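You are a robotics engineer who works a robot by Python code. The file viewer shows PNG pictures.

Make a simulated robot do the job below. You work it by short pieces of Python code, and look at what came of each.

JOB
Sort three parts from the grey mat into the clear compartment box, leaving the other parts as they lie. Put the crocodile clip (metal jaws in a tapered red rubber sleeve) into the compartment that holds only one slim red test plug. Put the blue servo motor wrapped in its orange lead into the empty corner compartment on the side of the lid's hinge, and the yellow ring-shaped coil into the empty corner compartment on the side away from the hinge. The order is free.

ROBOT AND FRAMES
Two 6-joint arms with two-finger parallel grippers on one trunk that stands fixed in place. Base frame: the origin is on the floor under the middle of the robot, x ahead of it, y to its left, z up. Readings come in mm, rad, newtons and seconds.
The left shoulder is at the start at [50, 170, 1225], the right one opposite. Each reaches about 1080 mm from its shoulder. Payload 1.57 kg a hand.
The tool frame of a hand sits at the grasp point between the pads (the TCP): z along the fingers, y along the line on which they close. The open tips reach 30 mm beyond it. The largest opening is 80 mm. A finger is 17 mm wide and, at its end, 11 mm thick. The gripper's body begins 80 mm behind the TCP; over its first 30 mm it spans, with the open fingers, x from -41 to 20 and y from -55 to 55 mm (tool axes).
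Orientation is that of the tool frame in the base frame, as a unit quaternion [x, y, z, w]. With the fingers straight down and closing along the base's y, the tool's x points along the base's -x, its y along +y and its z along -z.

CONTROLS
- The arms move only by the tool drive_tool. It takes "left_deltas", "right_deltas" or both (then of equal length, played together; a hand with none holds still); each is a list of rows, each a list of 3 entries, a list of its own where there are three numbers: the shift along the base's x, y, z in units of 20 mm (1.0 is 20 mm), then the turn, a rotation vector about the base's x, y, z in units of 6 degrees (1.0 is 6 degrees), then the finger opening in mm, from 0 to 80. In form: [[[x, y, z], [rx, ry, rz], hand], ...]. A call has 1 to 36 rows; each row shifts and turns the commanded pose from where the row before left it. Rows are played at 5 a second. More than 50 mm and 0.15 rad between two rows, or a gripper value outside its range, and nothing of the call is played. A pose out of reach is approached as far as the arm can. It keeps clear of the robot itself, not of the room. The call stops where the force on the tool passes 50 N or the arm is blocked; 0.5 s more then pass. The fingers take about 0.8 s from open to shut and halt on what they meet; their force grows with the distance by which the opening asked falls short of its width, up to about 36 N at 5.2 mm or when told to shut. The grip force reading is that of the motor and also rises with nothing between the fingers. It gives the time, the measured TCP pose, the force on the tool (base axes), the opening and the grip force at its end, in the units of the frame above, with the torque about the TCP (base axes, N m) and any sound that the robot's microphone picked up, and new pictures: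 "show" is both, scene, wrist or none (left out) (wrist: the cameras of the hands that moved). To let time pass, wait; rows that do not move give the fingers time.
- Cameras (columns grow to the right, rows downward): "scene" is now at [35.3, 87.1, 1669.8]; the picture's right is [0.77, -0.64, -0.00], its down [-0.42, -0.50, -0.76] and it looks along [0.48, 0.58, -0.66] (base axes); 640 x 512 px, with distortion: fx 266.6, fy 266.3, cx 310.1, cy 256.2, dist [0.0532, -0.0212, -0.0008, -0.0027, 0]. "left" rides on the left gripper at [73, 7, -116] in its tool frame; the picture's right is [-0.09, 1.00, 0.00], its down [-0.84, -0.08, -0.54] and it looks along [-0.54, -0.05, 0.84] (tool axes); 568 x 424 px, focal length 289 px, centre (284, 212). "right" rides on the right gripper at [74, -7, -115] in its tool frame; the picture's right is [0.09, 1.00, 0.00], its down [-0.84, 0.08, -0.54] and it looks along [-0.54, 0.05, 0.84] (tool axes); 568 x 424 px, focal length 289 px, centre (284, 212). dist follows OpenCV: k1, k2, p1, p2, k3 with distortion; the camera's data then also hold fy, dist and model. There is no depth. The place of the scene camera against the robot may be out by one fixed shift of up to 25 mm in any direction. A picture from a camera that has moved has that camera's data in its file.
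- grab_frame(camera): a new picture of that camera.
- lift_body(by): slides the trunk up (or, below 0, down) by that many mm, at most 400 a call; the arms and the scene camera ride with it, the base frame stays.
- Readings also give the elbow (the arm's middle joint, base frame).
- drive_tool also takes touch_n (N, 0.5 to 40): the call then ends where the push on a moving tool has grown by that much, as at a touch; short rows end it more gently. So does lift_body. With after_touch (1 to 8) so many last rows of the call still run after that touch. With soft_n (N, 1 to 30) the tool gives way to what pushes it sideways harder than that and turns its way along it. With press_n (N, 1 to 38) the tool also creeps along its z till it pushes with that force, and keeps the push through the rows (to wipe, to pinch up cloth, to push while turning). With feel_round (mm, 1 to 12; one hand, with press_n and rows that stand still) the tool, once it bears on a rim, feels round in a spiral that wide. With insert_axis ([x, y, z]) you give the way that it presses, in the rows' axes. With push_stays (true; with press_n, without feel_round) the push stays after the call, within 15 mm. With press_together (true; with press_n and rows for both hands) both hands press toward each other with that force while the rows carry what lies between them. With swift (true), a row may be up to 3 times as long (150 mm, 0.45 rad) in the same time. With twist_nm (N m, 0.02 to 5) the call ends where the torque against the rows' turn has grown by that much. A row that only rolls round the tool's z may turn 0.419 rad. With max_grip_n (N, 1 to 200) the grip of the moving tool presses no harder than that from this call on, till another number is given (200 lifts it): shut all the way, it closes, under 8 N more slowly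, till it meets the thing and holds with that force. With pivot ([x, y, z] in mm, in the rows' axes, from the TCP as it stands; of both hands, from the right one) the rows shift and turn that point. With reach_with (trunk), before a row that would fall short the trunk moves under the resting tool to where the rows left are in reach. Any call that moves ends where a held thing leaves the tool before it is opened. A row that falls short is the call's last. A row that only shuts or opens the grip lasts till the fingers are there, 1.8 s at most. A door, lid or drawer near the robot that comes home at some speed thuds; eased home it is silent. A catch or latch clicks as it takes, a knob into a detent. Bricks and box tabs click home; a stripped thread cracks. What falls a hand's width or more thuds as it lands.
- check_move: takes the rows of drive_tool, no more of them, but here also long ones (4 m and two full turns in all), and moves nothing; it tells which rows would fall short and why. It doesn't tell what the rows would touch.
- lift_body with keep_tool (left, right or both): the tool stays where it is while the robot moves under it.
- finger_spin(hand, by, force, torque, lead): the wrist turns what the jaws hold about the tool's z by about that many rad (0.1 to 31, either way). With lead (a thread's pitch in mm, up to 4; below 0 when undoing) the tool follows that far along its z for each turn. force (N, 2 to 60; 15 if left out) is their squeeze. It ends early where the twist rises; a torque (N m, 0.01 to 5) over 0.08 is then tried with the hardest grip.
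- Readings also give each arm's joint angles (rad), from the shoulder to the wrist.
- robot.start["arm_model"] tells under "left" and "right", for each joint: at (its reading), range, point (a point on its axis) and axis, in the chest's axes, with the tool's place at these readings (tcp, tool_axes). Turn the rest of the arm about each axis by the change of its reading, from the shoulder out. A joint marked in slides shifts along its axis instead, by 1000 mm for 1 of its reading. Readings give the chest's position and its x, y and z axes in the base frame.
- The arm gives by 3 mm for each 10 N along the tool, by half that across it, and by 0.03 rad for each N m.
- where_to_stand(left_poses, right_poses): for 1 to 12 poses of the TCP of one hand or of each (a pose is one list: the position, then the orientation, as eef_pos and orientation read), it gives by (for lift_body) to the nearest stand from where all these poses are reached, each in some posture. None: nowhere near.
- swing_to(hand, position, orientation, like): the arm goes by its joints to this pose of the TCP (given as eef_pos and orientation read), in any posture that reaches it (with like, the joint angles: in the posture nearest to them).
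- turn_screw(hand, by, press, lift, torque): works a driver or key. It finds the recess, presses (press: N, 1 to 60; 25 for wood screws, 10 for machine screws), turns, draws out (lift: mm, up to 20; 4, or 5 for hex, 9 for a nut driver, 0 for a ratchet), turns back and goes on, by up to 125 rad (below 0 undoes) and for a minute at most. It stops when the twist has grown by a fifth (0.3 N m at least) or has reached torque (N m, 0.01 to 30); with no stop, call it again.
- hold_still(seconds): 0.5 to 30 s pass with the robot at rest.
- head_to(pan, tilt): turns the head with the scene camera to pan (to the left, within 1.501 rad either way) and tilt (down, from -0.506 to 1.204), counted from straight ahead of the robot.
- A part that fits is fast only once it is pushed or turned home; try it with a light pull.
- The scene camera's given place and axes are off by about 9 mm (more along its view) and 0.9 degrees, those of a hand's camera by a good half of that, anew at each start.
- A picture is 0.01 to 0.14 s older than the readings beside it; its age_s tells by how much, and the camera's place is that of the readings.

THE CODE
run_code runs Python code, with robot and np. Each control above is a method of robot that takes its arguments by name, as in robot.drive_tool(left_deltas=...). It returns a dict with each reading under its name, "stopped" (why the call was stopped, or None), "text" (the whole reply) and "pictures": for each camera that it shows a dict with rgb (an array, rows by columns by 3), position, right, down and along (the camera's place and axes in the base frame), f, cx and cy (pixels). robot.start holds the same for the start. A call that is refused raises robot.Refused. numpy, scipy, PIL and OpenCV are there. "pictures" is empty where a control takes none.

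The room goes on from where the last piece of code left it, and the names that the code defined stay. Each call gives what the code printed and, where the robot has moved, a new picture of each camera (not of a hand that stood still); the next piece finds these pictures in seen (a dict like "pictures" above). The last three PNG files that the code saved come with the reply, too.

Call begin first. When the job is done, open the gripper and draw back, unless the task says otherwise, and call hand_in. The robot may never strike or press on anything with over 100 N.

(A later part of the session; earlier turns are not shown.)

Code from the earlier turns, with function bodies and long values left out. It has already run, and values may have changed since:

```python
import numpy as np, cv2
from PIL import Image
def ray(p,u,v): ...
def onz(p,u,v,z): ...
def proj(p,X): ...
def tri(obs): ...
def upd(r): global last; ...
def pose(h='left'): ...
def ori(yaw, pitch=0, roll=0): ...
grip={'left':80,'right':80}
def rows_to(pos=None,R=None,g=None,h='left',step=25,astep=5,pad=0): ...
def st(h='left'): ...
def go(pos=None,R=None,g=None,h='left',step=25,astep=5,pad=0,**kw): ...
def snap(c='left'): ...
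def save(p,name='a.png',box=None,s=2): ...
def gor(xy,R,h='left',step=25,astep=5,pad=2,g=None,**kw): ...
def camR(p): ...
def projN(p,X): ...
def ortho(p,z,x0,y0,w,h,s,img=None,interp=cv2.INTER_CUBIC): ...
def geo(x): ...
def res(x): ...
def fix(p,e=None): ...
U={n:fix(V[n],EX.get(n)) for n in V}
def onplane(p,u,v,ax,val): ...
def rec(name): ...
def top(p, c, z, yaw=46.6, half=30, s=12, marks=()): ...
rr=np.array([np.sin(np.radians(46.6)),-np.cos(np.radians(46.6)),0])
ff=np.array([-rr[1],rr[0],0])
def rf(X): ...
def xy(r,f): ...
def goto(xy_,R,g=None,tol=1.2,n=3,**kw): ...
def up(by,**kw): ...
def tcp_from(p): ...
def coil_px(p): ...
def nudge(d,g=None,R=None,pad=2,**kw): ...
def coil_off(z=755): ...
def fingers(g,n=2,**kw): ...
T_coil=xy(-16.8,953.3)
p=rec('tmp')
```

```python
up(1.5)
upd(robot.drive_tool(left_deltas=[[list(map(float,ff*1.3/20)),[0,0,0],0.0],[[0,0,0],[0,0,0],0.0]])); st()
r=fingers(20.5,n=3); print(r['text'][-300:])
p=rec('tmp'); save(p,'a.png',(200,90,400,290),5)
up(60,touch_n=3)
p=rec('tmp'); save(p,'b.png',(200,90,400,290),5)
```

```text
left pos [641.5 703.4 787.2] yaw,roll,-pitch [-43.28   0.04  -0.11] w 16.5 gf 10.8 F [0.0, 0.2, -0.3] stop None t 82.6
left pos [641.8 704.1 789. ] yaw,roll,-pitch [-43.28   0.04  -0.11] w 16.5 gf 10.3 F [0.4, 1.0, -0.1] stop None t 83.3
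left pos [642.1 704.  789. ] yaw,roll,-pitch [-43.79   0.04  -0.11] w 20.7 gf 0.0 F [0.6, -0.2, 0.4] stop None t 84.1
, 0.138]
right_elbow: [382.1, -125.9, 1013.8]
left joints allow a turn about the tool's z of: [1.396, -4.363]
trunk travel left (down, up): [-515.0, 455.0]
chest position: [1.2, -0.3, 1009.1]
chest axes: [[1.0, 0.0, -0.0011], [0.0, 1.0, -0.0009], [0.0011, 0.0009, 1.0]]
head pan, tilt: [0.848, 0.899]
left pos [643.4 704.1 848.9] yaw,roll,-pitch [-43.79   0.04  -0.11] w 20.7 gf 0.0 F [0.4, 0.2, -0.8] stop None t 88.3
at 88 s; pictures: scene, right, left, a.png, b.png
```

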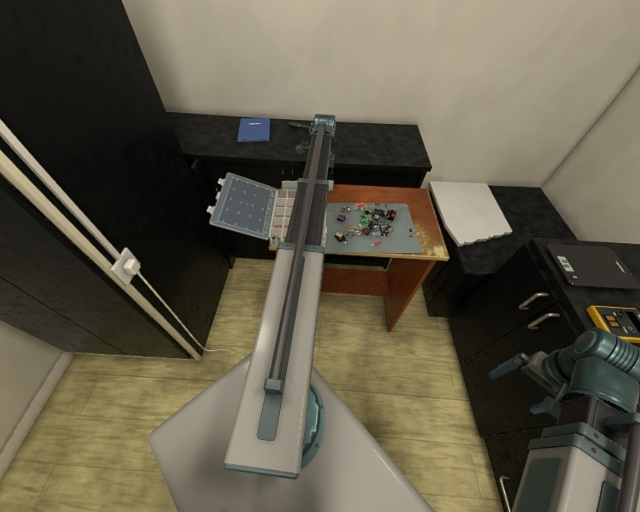

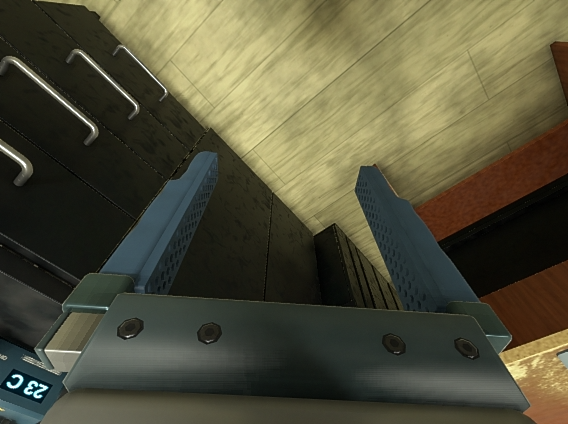

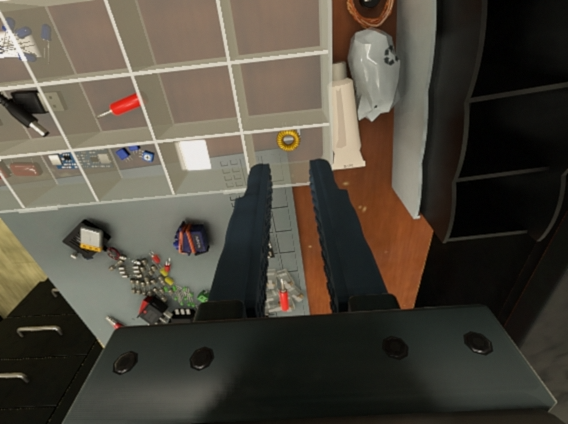

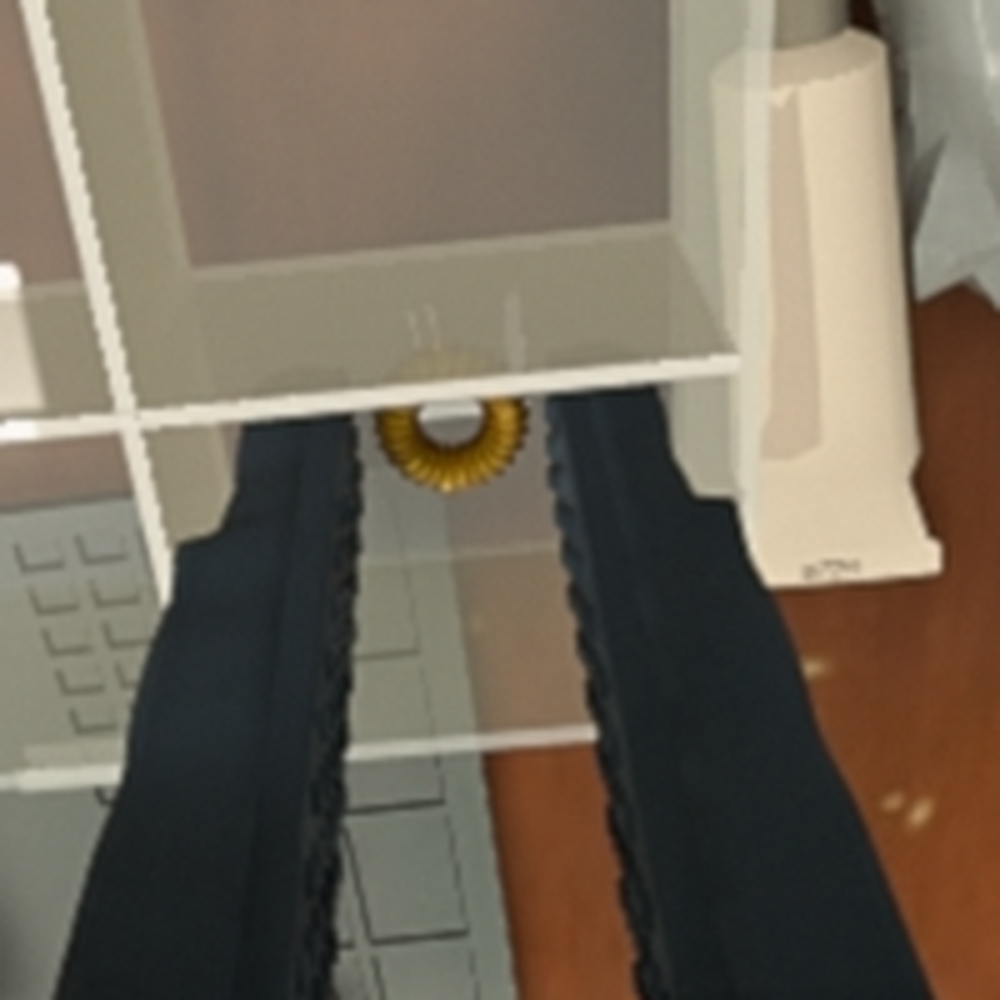

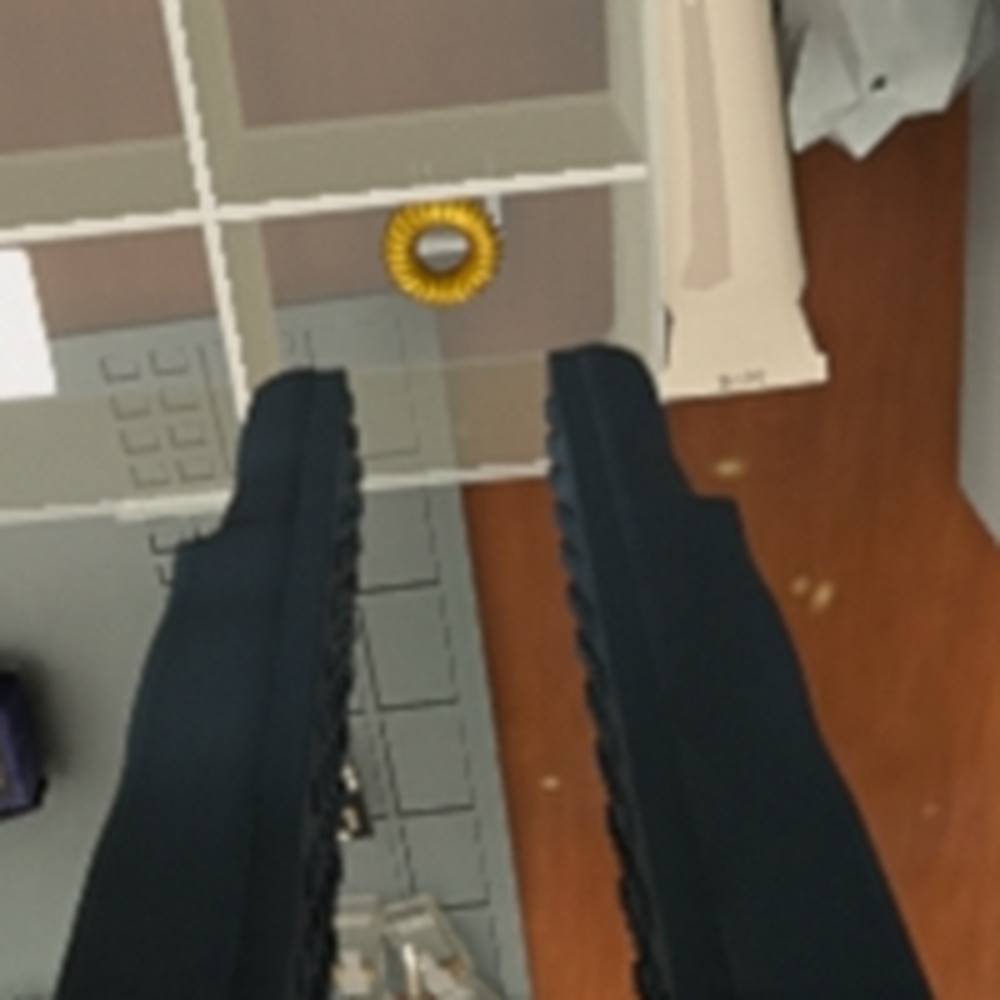

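```python
goto([645,470],ori(60),g=22,astep=8)
goto([644.5,407.5],ori(160.5),astep=8)
up(-45)
p=rec('k1'); t,Rt=tcp_from(p); print(t)
Image.fromarray(np.hstack([top(U['k0'],[645,408],755,s=7,half=45),top(p,[645,408],755,s=7,half=45)])).save('b.png')
save(p,'a.png',(200,90,400,240),5)
```

```text
left pos [644.6 469.9 848.9] yaw,roll,-pitch [60.16 -0.04  0.16] w 22.0 gf 0.0 F [-1.5, -0.3, -0.5] stop None t 91.5
left pos [642.4 407.9 848.5] yaw,roll,-pitch [160.3    0.3   -0.41] w 22.0 gf 0.0 F [-0.3, 0.5, 0.1] stop None t 94.6
left pos [644.3 407.2 849.1] yaw,roll,-pitch [160.77  -0.04   0.23] w 22.0 gf 0.3 F [-0.1, 0.3, 1.0] stop None t 95.3
left pos [645.1 407.8 803.9] yaw,roll,-pitch [160.77   0.09   0.13] w 22.0 gf 0.0 F [0.5, 0.6, 0.7] stop None t 96.5
[646.24 405.68 803.89]
at 96 s; pictures: scene, right, left, b.png, a.png
```

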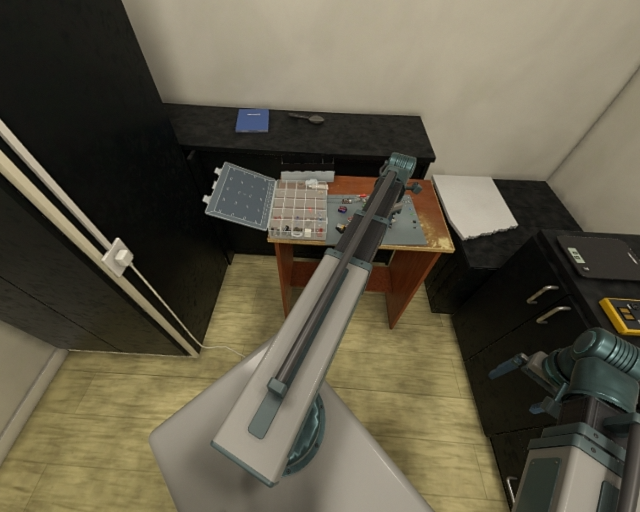

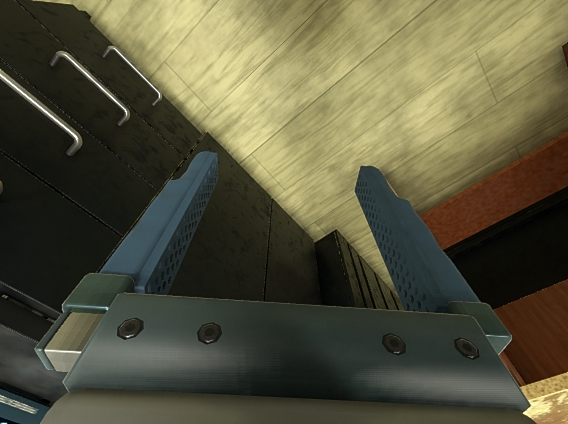

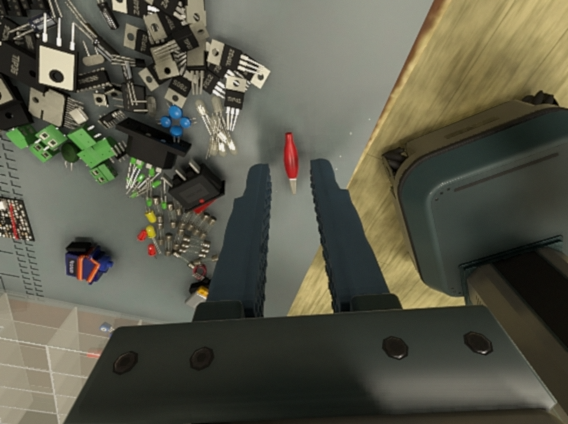

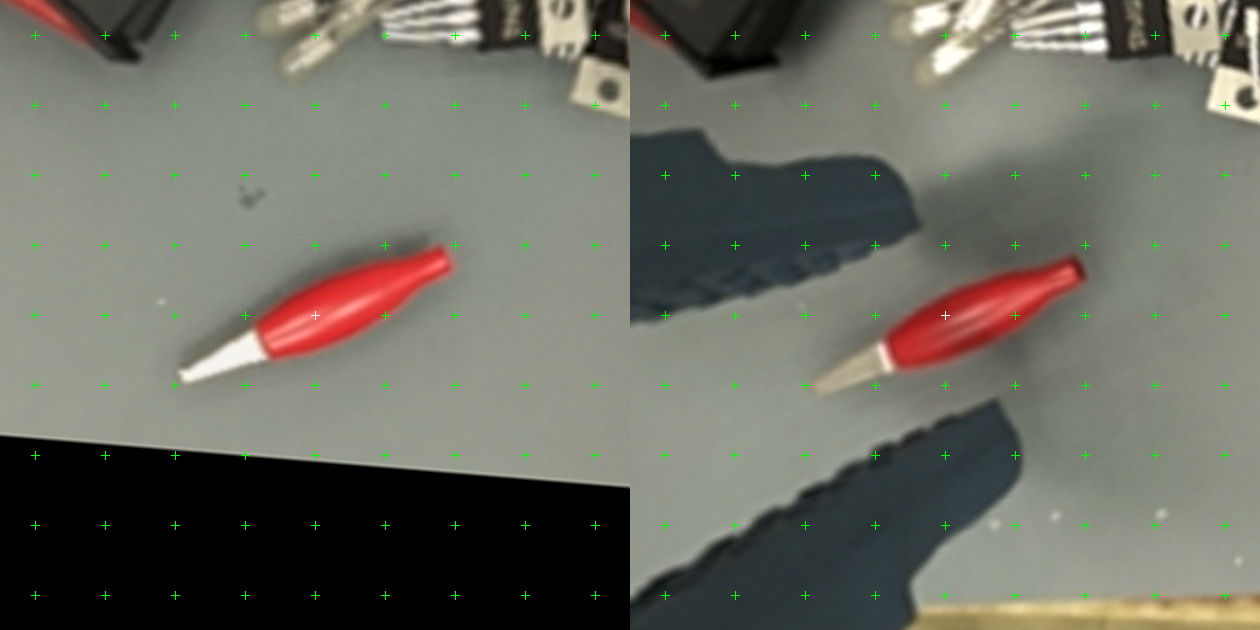

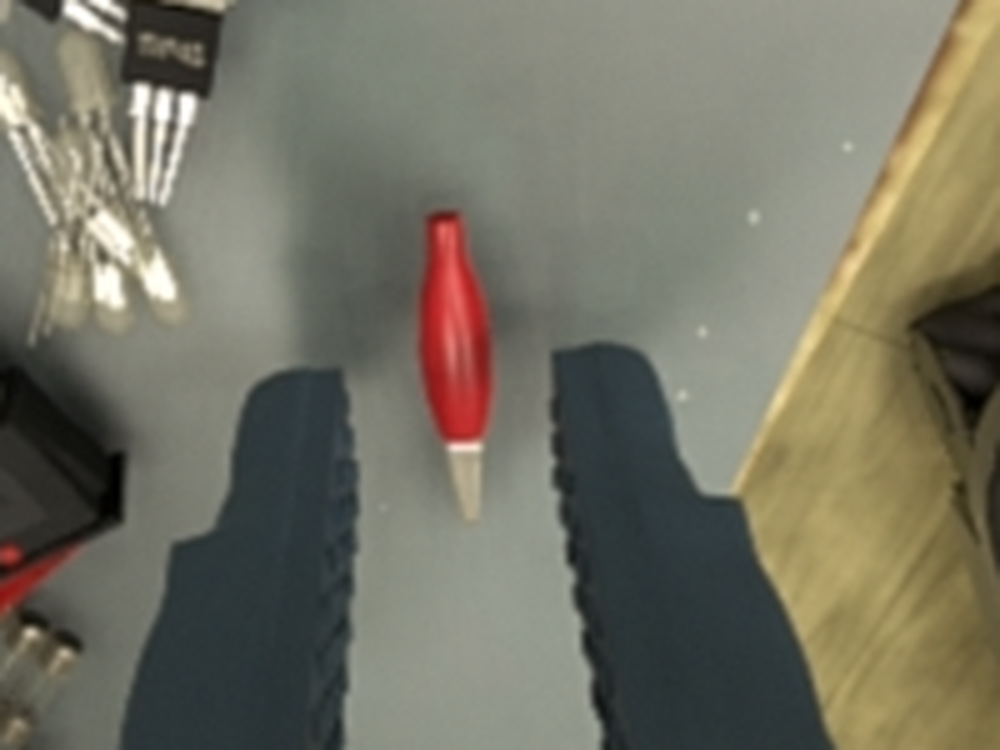

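```python
def intool(p,X):
    t,Rt=tcp_from(p); return Rt.inv().apply(X-t)
A=onz(p,288.2,132.6,755);B=onz(p,294,193.6,755)
print(intool(p,A),intool(p,B))
G_=B+(A-B)*22.5/np.linalg.norm(A-B)
t,Rt=tcp_from(p); d=G_-(t+Rt.apply([0,-0.8,48])); print(d)
def shift(d,g=None,**kw):
    if g is not None: grip['left']=g
    g=float(grip['left']); n=int(max(1,np.ceil(np.linalg.norm(d[:2])/15)))
    r=upd(robot.drive_tool(left_deltas=[[[float(d[0]/20/n),float(d[1]/20/n),0],[0,0,0],g]]*n+[[[0,0,0],[0,0,0],g]]*2,**kw)); st()
    if 'out of reach' in r['text']: print('SHORT')
    return r
shift(d)
up(-14)
up(-10,touch_n=2.0)
up(1.6)
p=rec('tmp'); save(p,'a.png',(200,90,400,240),5)
```

```text
[18.13 -0.05 48.96] [-23.46   0.44  48.8 ]
[-1.23 -0.6  -0.89]
left pos [642.5 405.8 803.8] yaw,roll,-pitch [160.77  -0.04   0.23] w 22.0 gf 0.0 F [0.2, -1.4, 0.2] stop None t 97.2
left pos [642.4 407.6 789.5] yaw,roll,-pitch [160.77  -0.04   0.23] w 22.0 gf 0.1 F [-0.1, 0.1, -0.4] stop None t 98.1
left pos [644.9 406.9 781.8] yaw,roll,-pitch [160.77  -0.04   0.23] w 22.0 gf 0.0 F [0.0, 0.4, -0.3] stop the force on the tool changed by as much as was asked; the commanded pose is now the measured one t 99.4
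left pos [643.5 407.2 784.9] yaw,roll,-pitch [160.77   0.09   0.13] w 22.0 gf 0.0 F [-0.3, 0.7, 0.3] stop None t 100.0
at 100 s; pictures: scene, right, left, a.png
```

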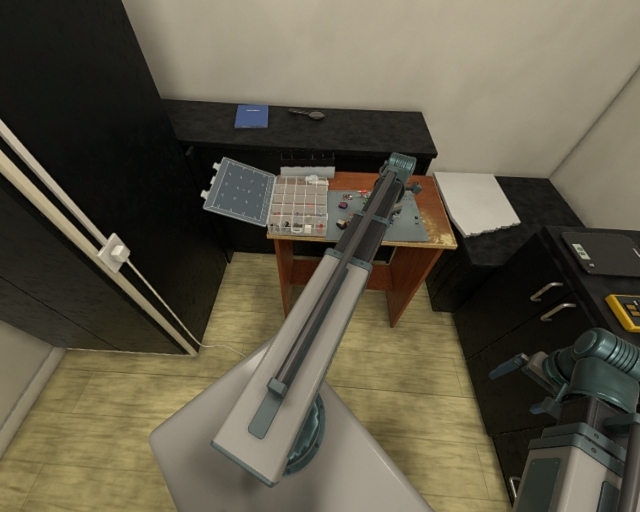

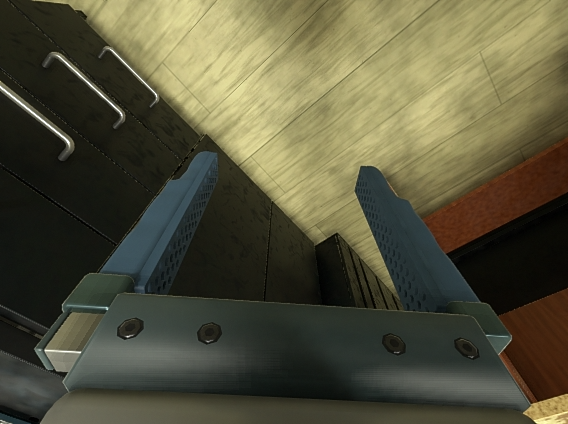

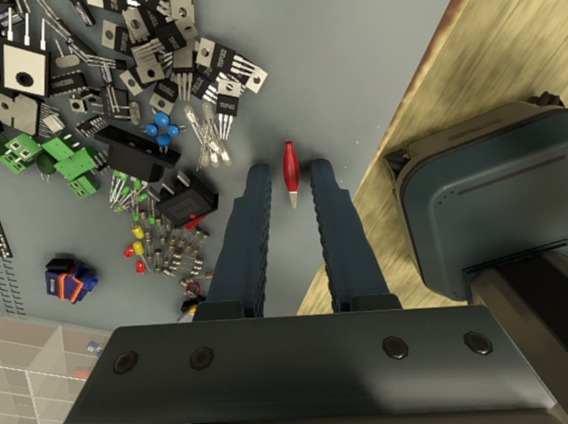

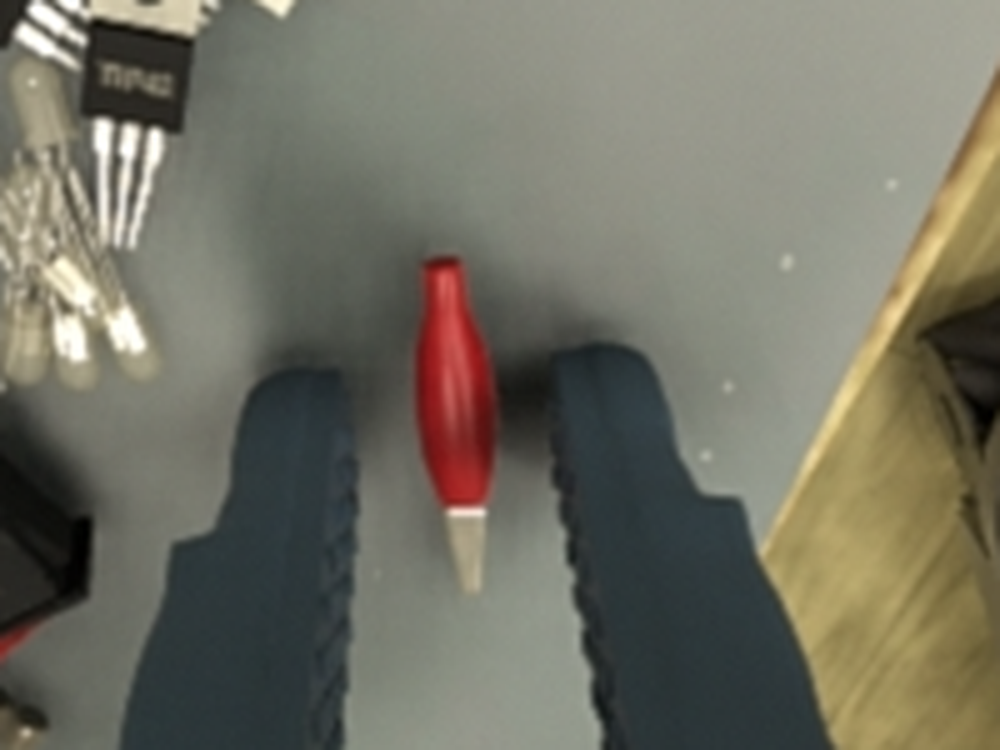

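```python
up(-0.7)
fingers(0,n=4,max_grip_n=10)
up(20)
p=rec('tmp'); save(p,'a.png',(200,90,400,240),5)
```

```text
left pos [644.  407.3 783.5] yaw,roll,-pitch [160.77  -0.04   0.23] w 22.0 gf 0.1 F [-0.1, -0.1, 0.6] stop None t 100.5
left pos [644.3 407.3 783.6] yaw,roll,-pitch [160.66   0.11   0.02] w 7.7 gf 15.4 F [-0.7, -0.4, 0.3] stop None t 102.5
left pos [643.8 407.5 805.3] yaw,roll,-pitch [160.66   0.11   0.02] w 7.7 gf 14.9 F [-0.5, 0.1, -0.8] stop None t 103.3
at 103 s; pictures: scene, right, left, a.png
```

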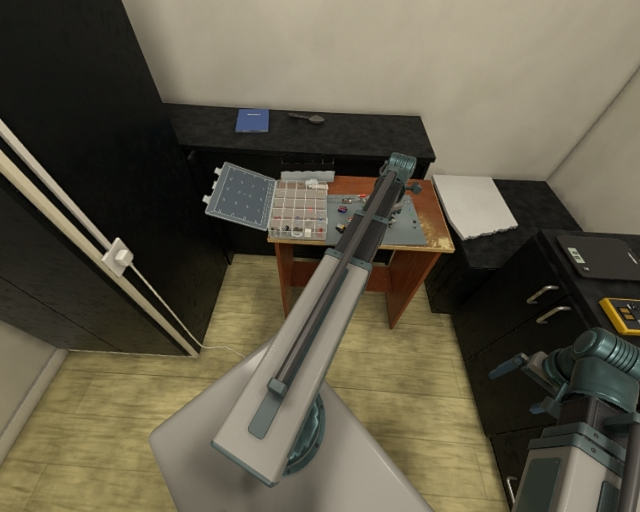

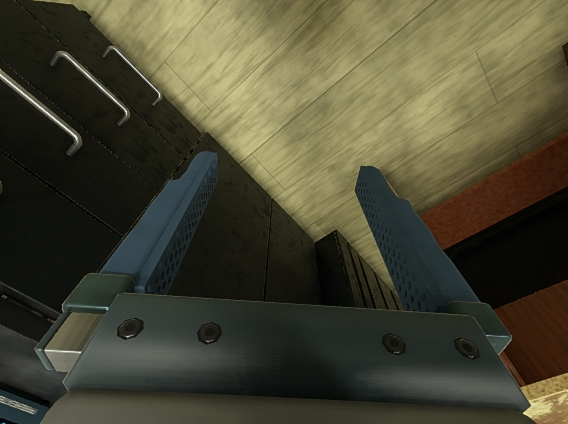

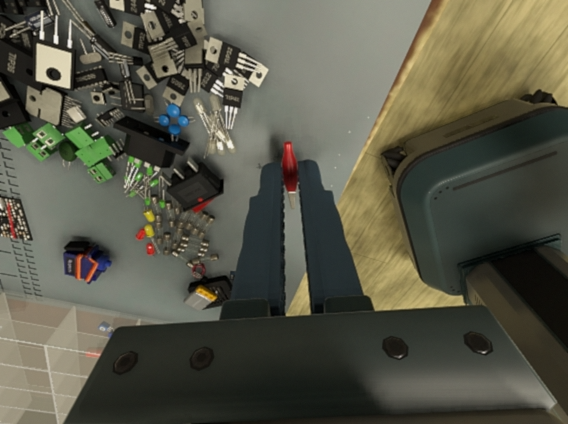

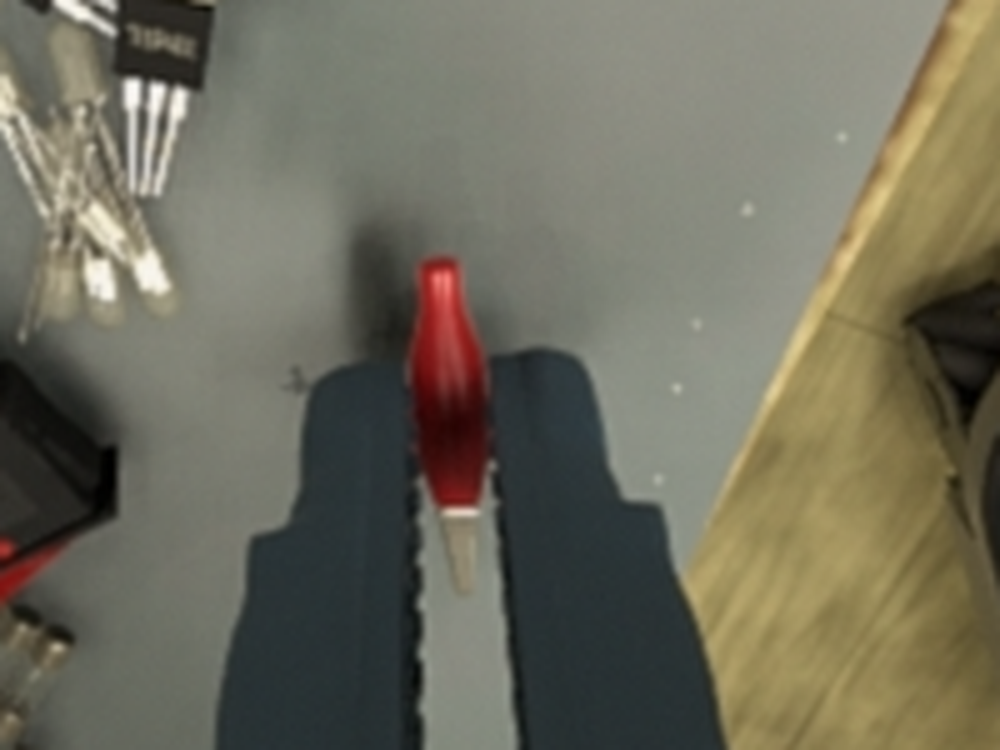

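```python
up(40)
goto([600,520],ori(100),astep=6,step=20,tol=5)
Cc=np.array([-54.8,844.0])
goto(xy(Cc[0]-11,Cc[1]-5),ori(50),astep=6,step=20,tol=2)
p=rec('q0'); print(rf(tcp_from(p)[0])[:2]-Cc)
save(p,'a.png',(180,60,420,260),5)
Image.fromarray(np.hstack([top(p,xy(*Cc),756,s=8,half=40),top(p,xy(*Cc),793,s=8,half=40)])).save('b.png')
```

```text
left pos [644.1 407.5 843.9] yaw,roll,-pitch [160.66   0.11   0.02] w 7.7 gf 15.1 F [0.0, 0.9, -1.0] stop None t 104.4
left pos [600.1 521.7 843.5] yaw,roll,-pitch [100.3    0.2    0.47] w 7.7 gf 14.6 F [-0.3, -0.8, 0.9] stop None t 107.1
left pos [529.1 652.5 843.6] yaw,roll,-pitch [49.8  -0.5  -0.27] w 7.7 gf 15.5 F [0.8, -0.2, -0.1] stop None t 109.5
left pos [529.2 656.3 842.8] yaw,roll,-pitch [49.69  0.1   0.21] w 7.7 gf 15.1 F [0.3, 0.6, 0.1] stop None t 110.2
[-11.04  -4.11]
at 110 s; pictures: scene, right, left, a.png, b.png
```

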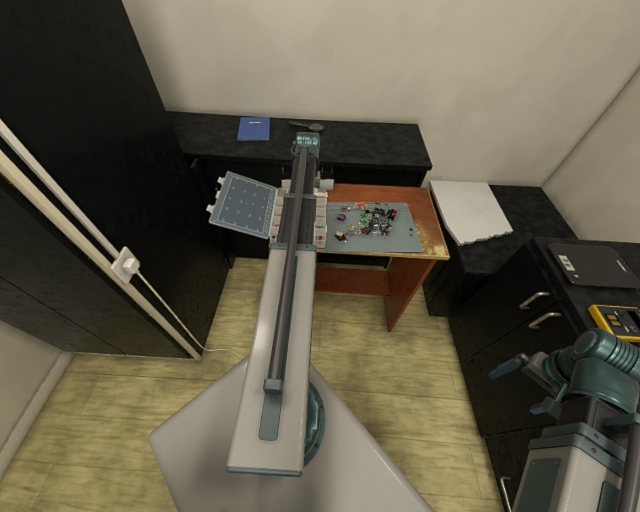

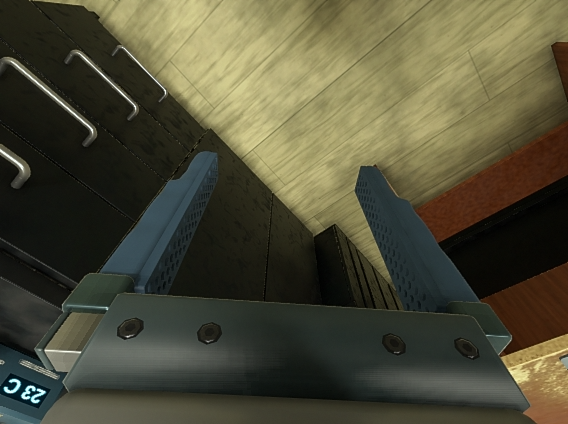

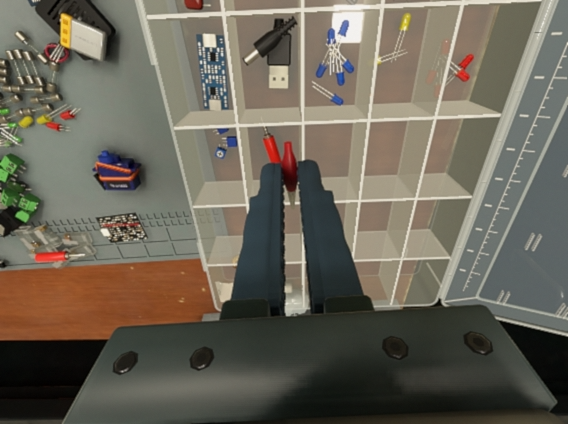

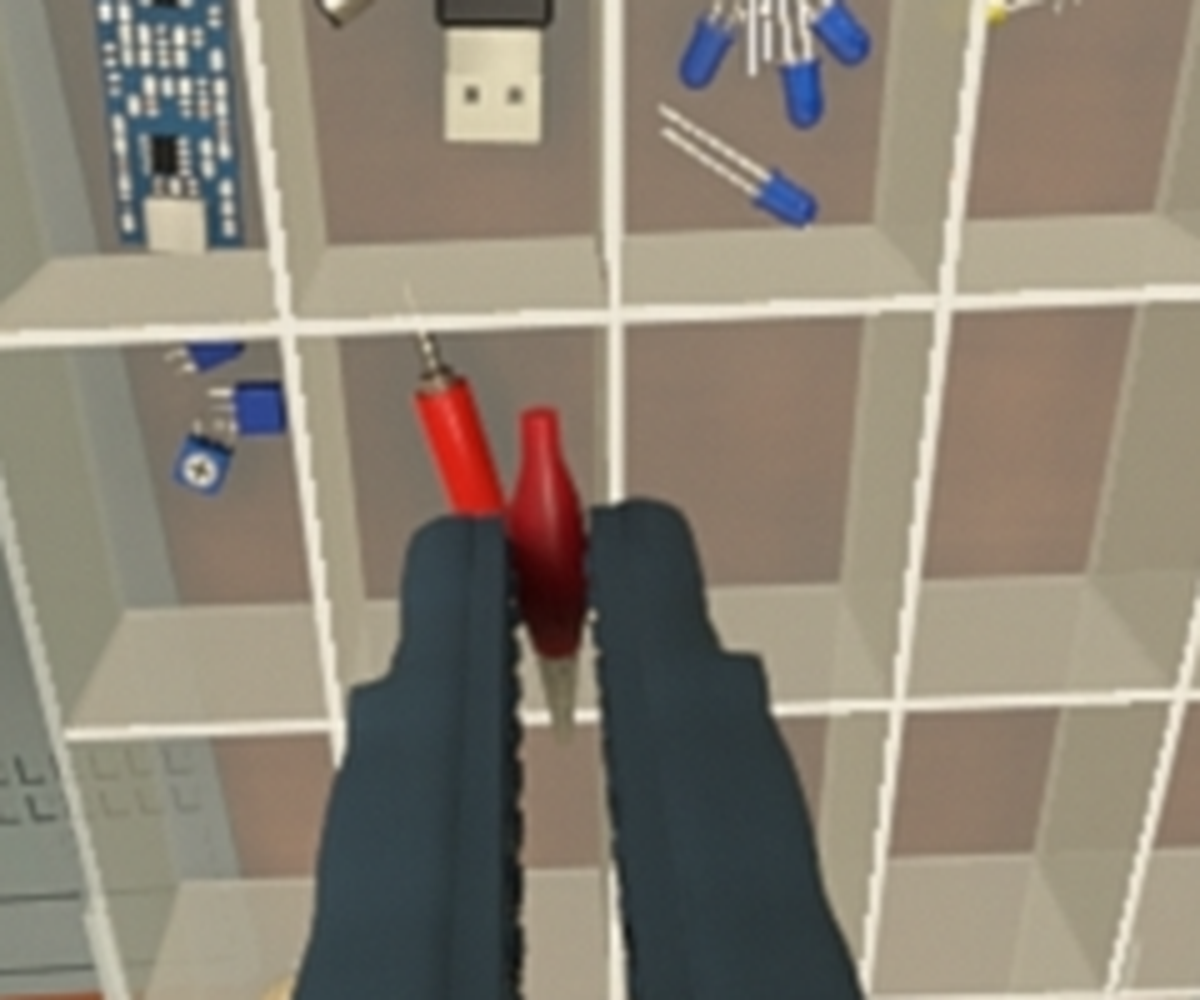

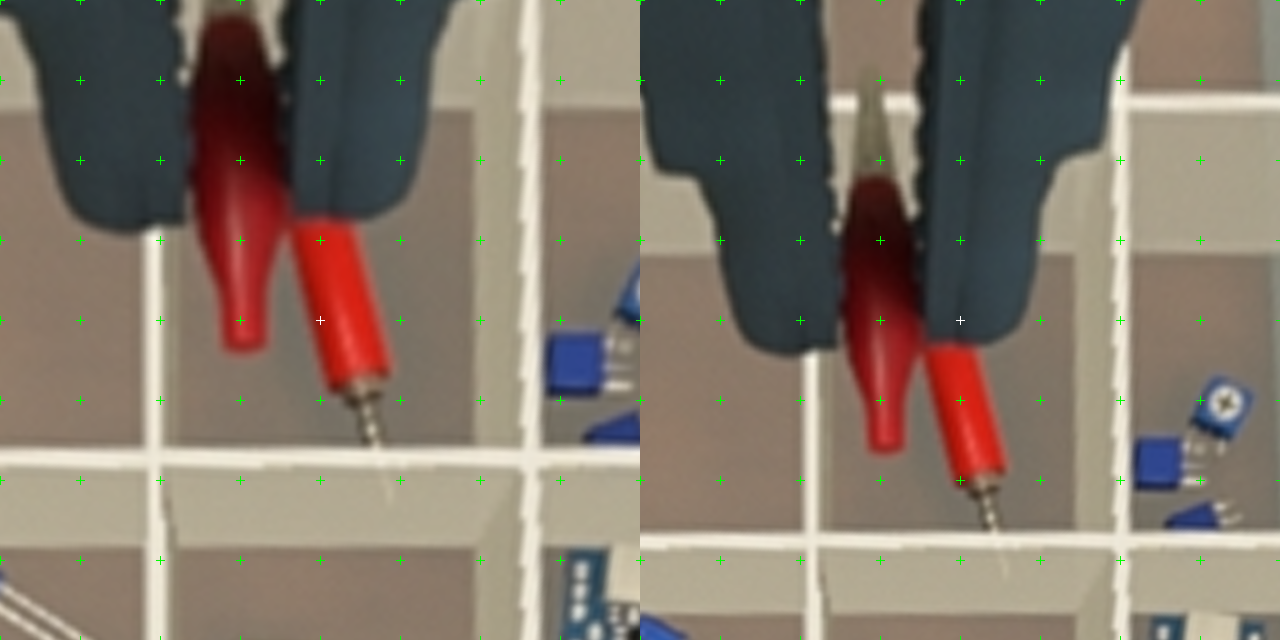

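```python
up(826.5-843.3,touch_n=2.0)
p=rec('q1'); print(rf(tcp_from(p)[0])[:2]-Cc,tcp_from(p)[0])
Image.fromarray(np.hstack([top(p,xy(*Cc),756,s=8,half=40),top(p,xy(*Cc),tcp_from(p)[0][2]-28.5,s=8,half=40)])).save('b.png')
save(p,'a.png',(200,90,400,240),5)
```

```text
left pos [527.9 655.1 826.7] yaw,roll,-pitch [49.69  0.1   0.21] w 7.7 gf 15.4 F [0.7, 0.7, 0.5] stop None t 111.8
[-11.3   -4.14] [529.03 655.64 827.08]
at 112 s; pictures: scene, right, left, b.png, a.png
```

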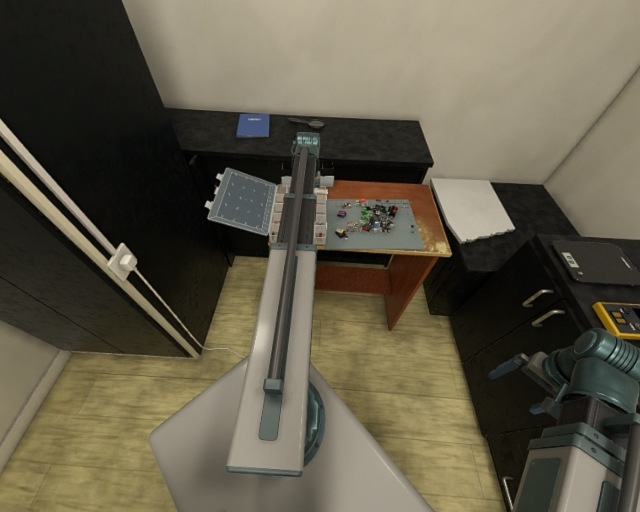

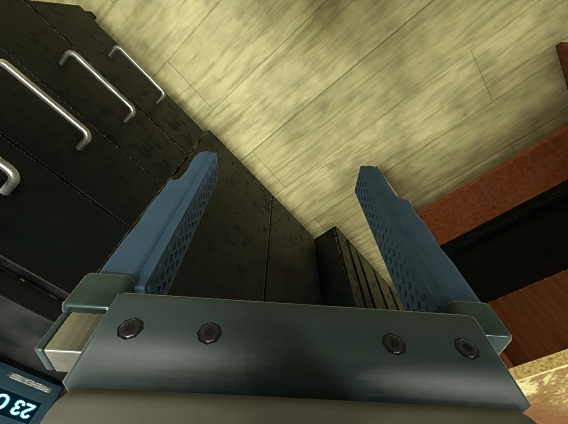

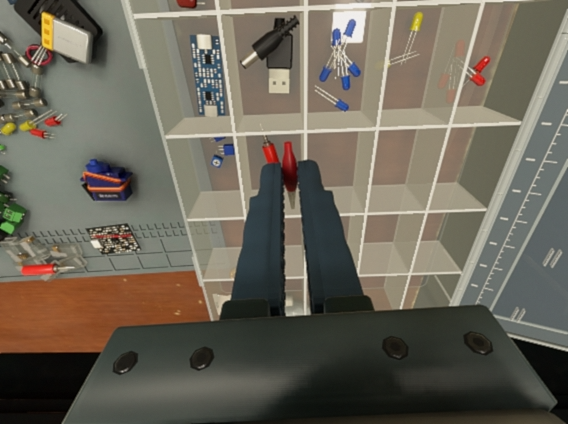

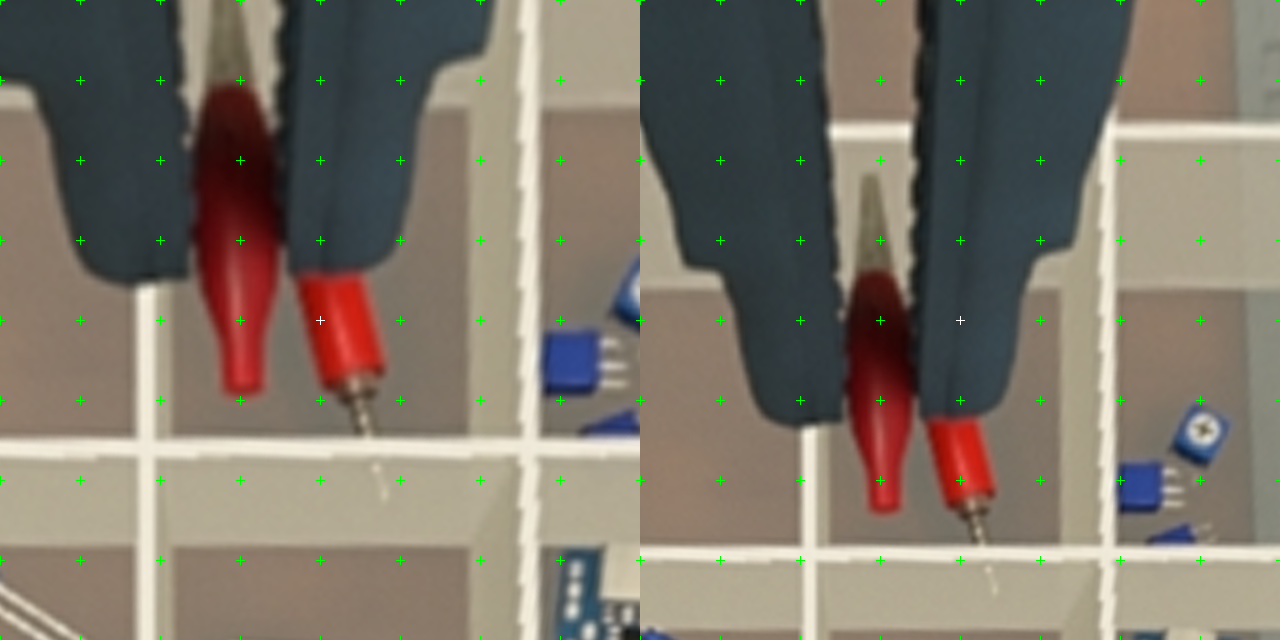

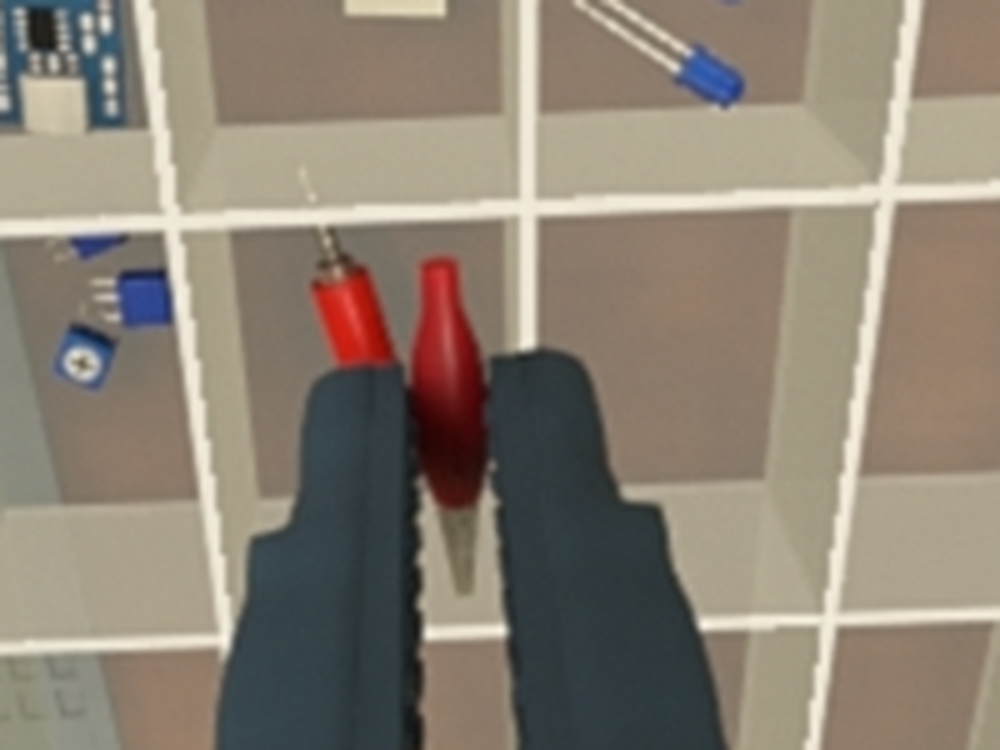

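```python
shift(1.6*ff-0.5*rr)
r=fingers(12,n=4); print([l for l in r['text'].split('\n') if 'sound' in l.lower() or 'heard' in l.lower()])
up(22)
goto(xy(Cc[0]-5,Cc[1]+60),ori(46.6),g=50,tol=5)
p=rec('q2')
Image.fromarray(np.hstack([top(U['b2'],xy(*Cc),756,s=8,half=40),top(p,xy(*Cc),756,s=8,half=40)])).save('b.png')
```

```text
left pos [527.6 657.  825.9] yaw,roll,-pitch [49.69  0.1   0.21] w 7.7 gf 14.8 F [-0.6, 0.0, 0.2] stop None t 112.5
left pos [527.7 657.  825.9] yaw,roll,-pitch [50.21 -0.06  0.15] w 11.6 gf 0.0 F [-0.2, 0.5, 0.9] stop None t 113.9
[]
left pos [528.8 656.9 849.7] yaw,roll,-pitch [50.21 -0.06  0.15] w 11.6 gf 0.0 F [0.3, -0.9, 0.4] stop None t 114.7
left pos [578.5 700.3 847.9] yaw,roll,-pitch [46.67  0.11 -0.05] w 49.5 gf 0.0 F [1.2, 0.0, -0.1] stop None t 115.9
at 116 s; pictures: scene, right, left, b.png
```

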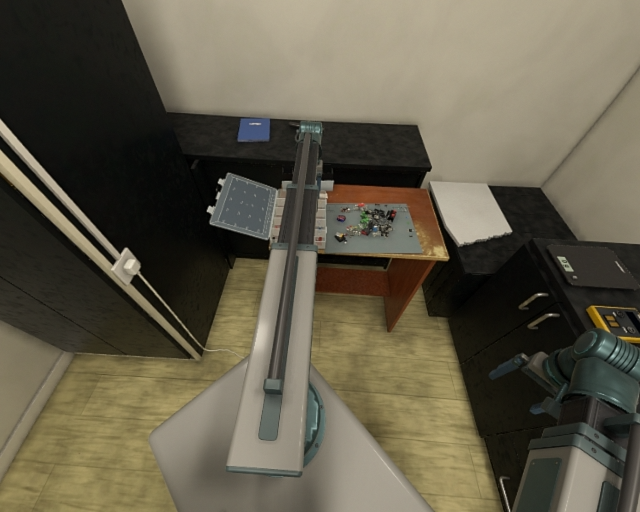

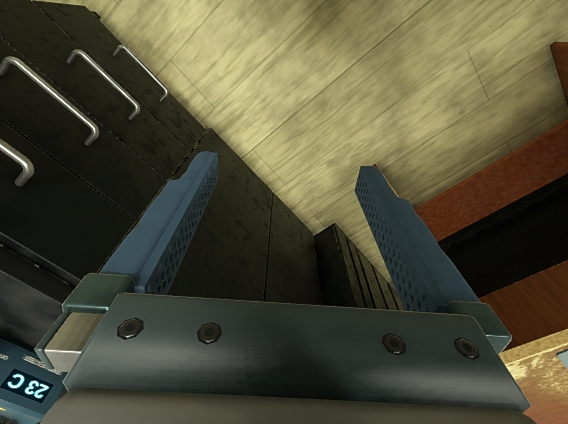

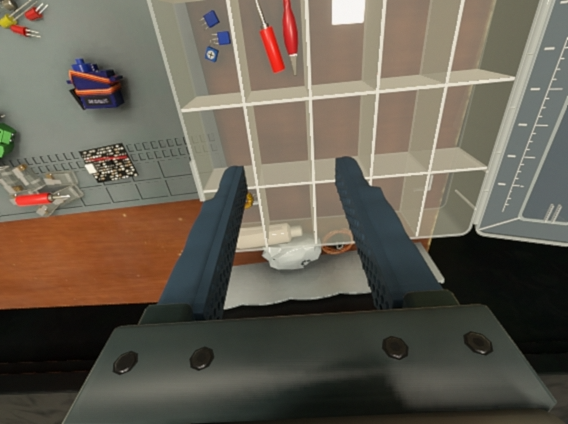

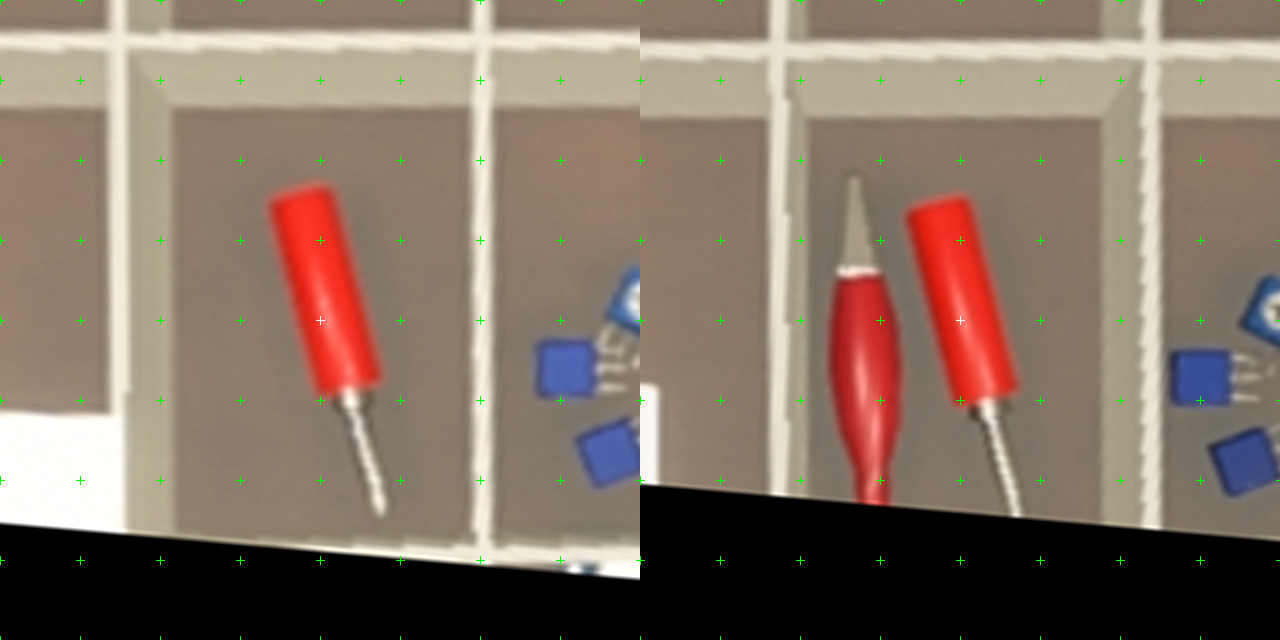

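```python
Sv=np.array([635,580.])+3*rr[:2]-1.5*ff[:2]
goto(Sv,ori(44.6),g=46,tol=2)
up(-40)
p=rec('s2'); print(tcp_from(p)[0],Sv)
Image.fromarray(np.hstack([top(U['s0'],Sv,760,s=7,half=48),top(p,Sv,760,s=7,half=48)])).save('b.png')
save(p,'a.png',(200,90,400,240),5)
```

```text
left pos [636.  575.4 847.8] yaw,roll,-pitch [44.67 -0.12  0.3 ] w 46.7 gf 0.1 F [0.3, 0.3, 0.5] stop None t 117.6
left pos [635.1 575.7 809.5] yaw,roll,-pitch [44.67 -0.12  0.3 ] w 46.7 gf 0.1 F [-0.2, -0.3, 0.4] stop None t 118.7
[634.65 576.11 808.24] [636.15 576.85]
at 119 s; pictures: scene, right, left, b.png, a.png
```

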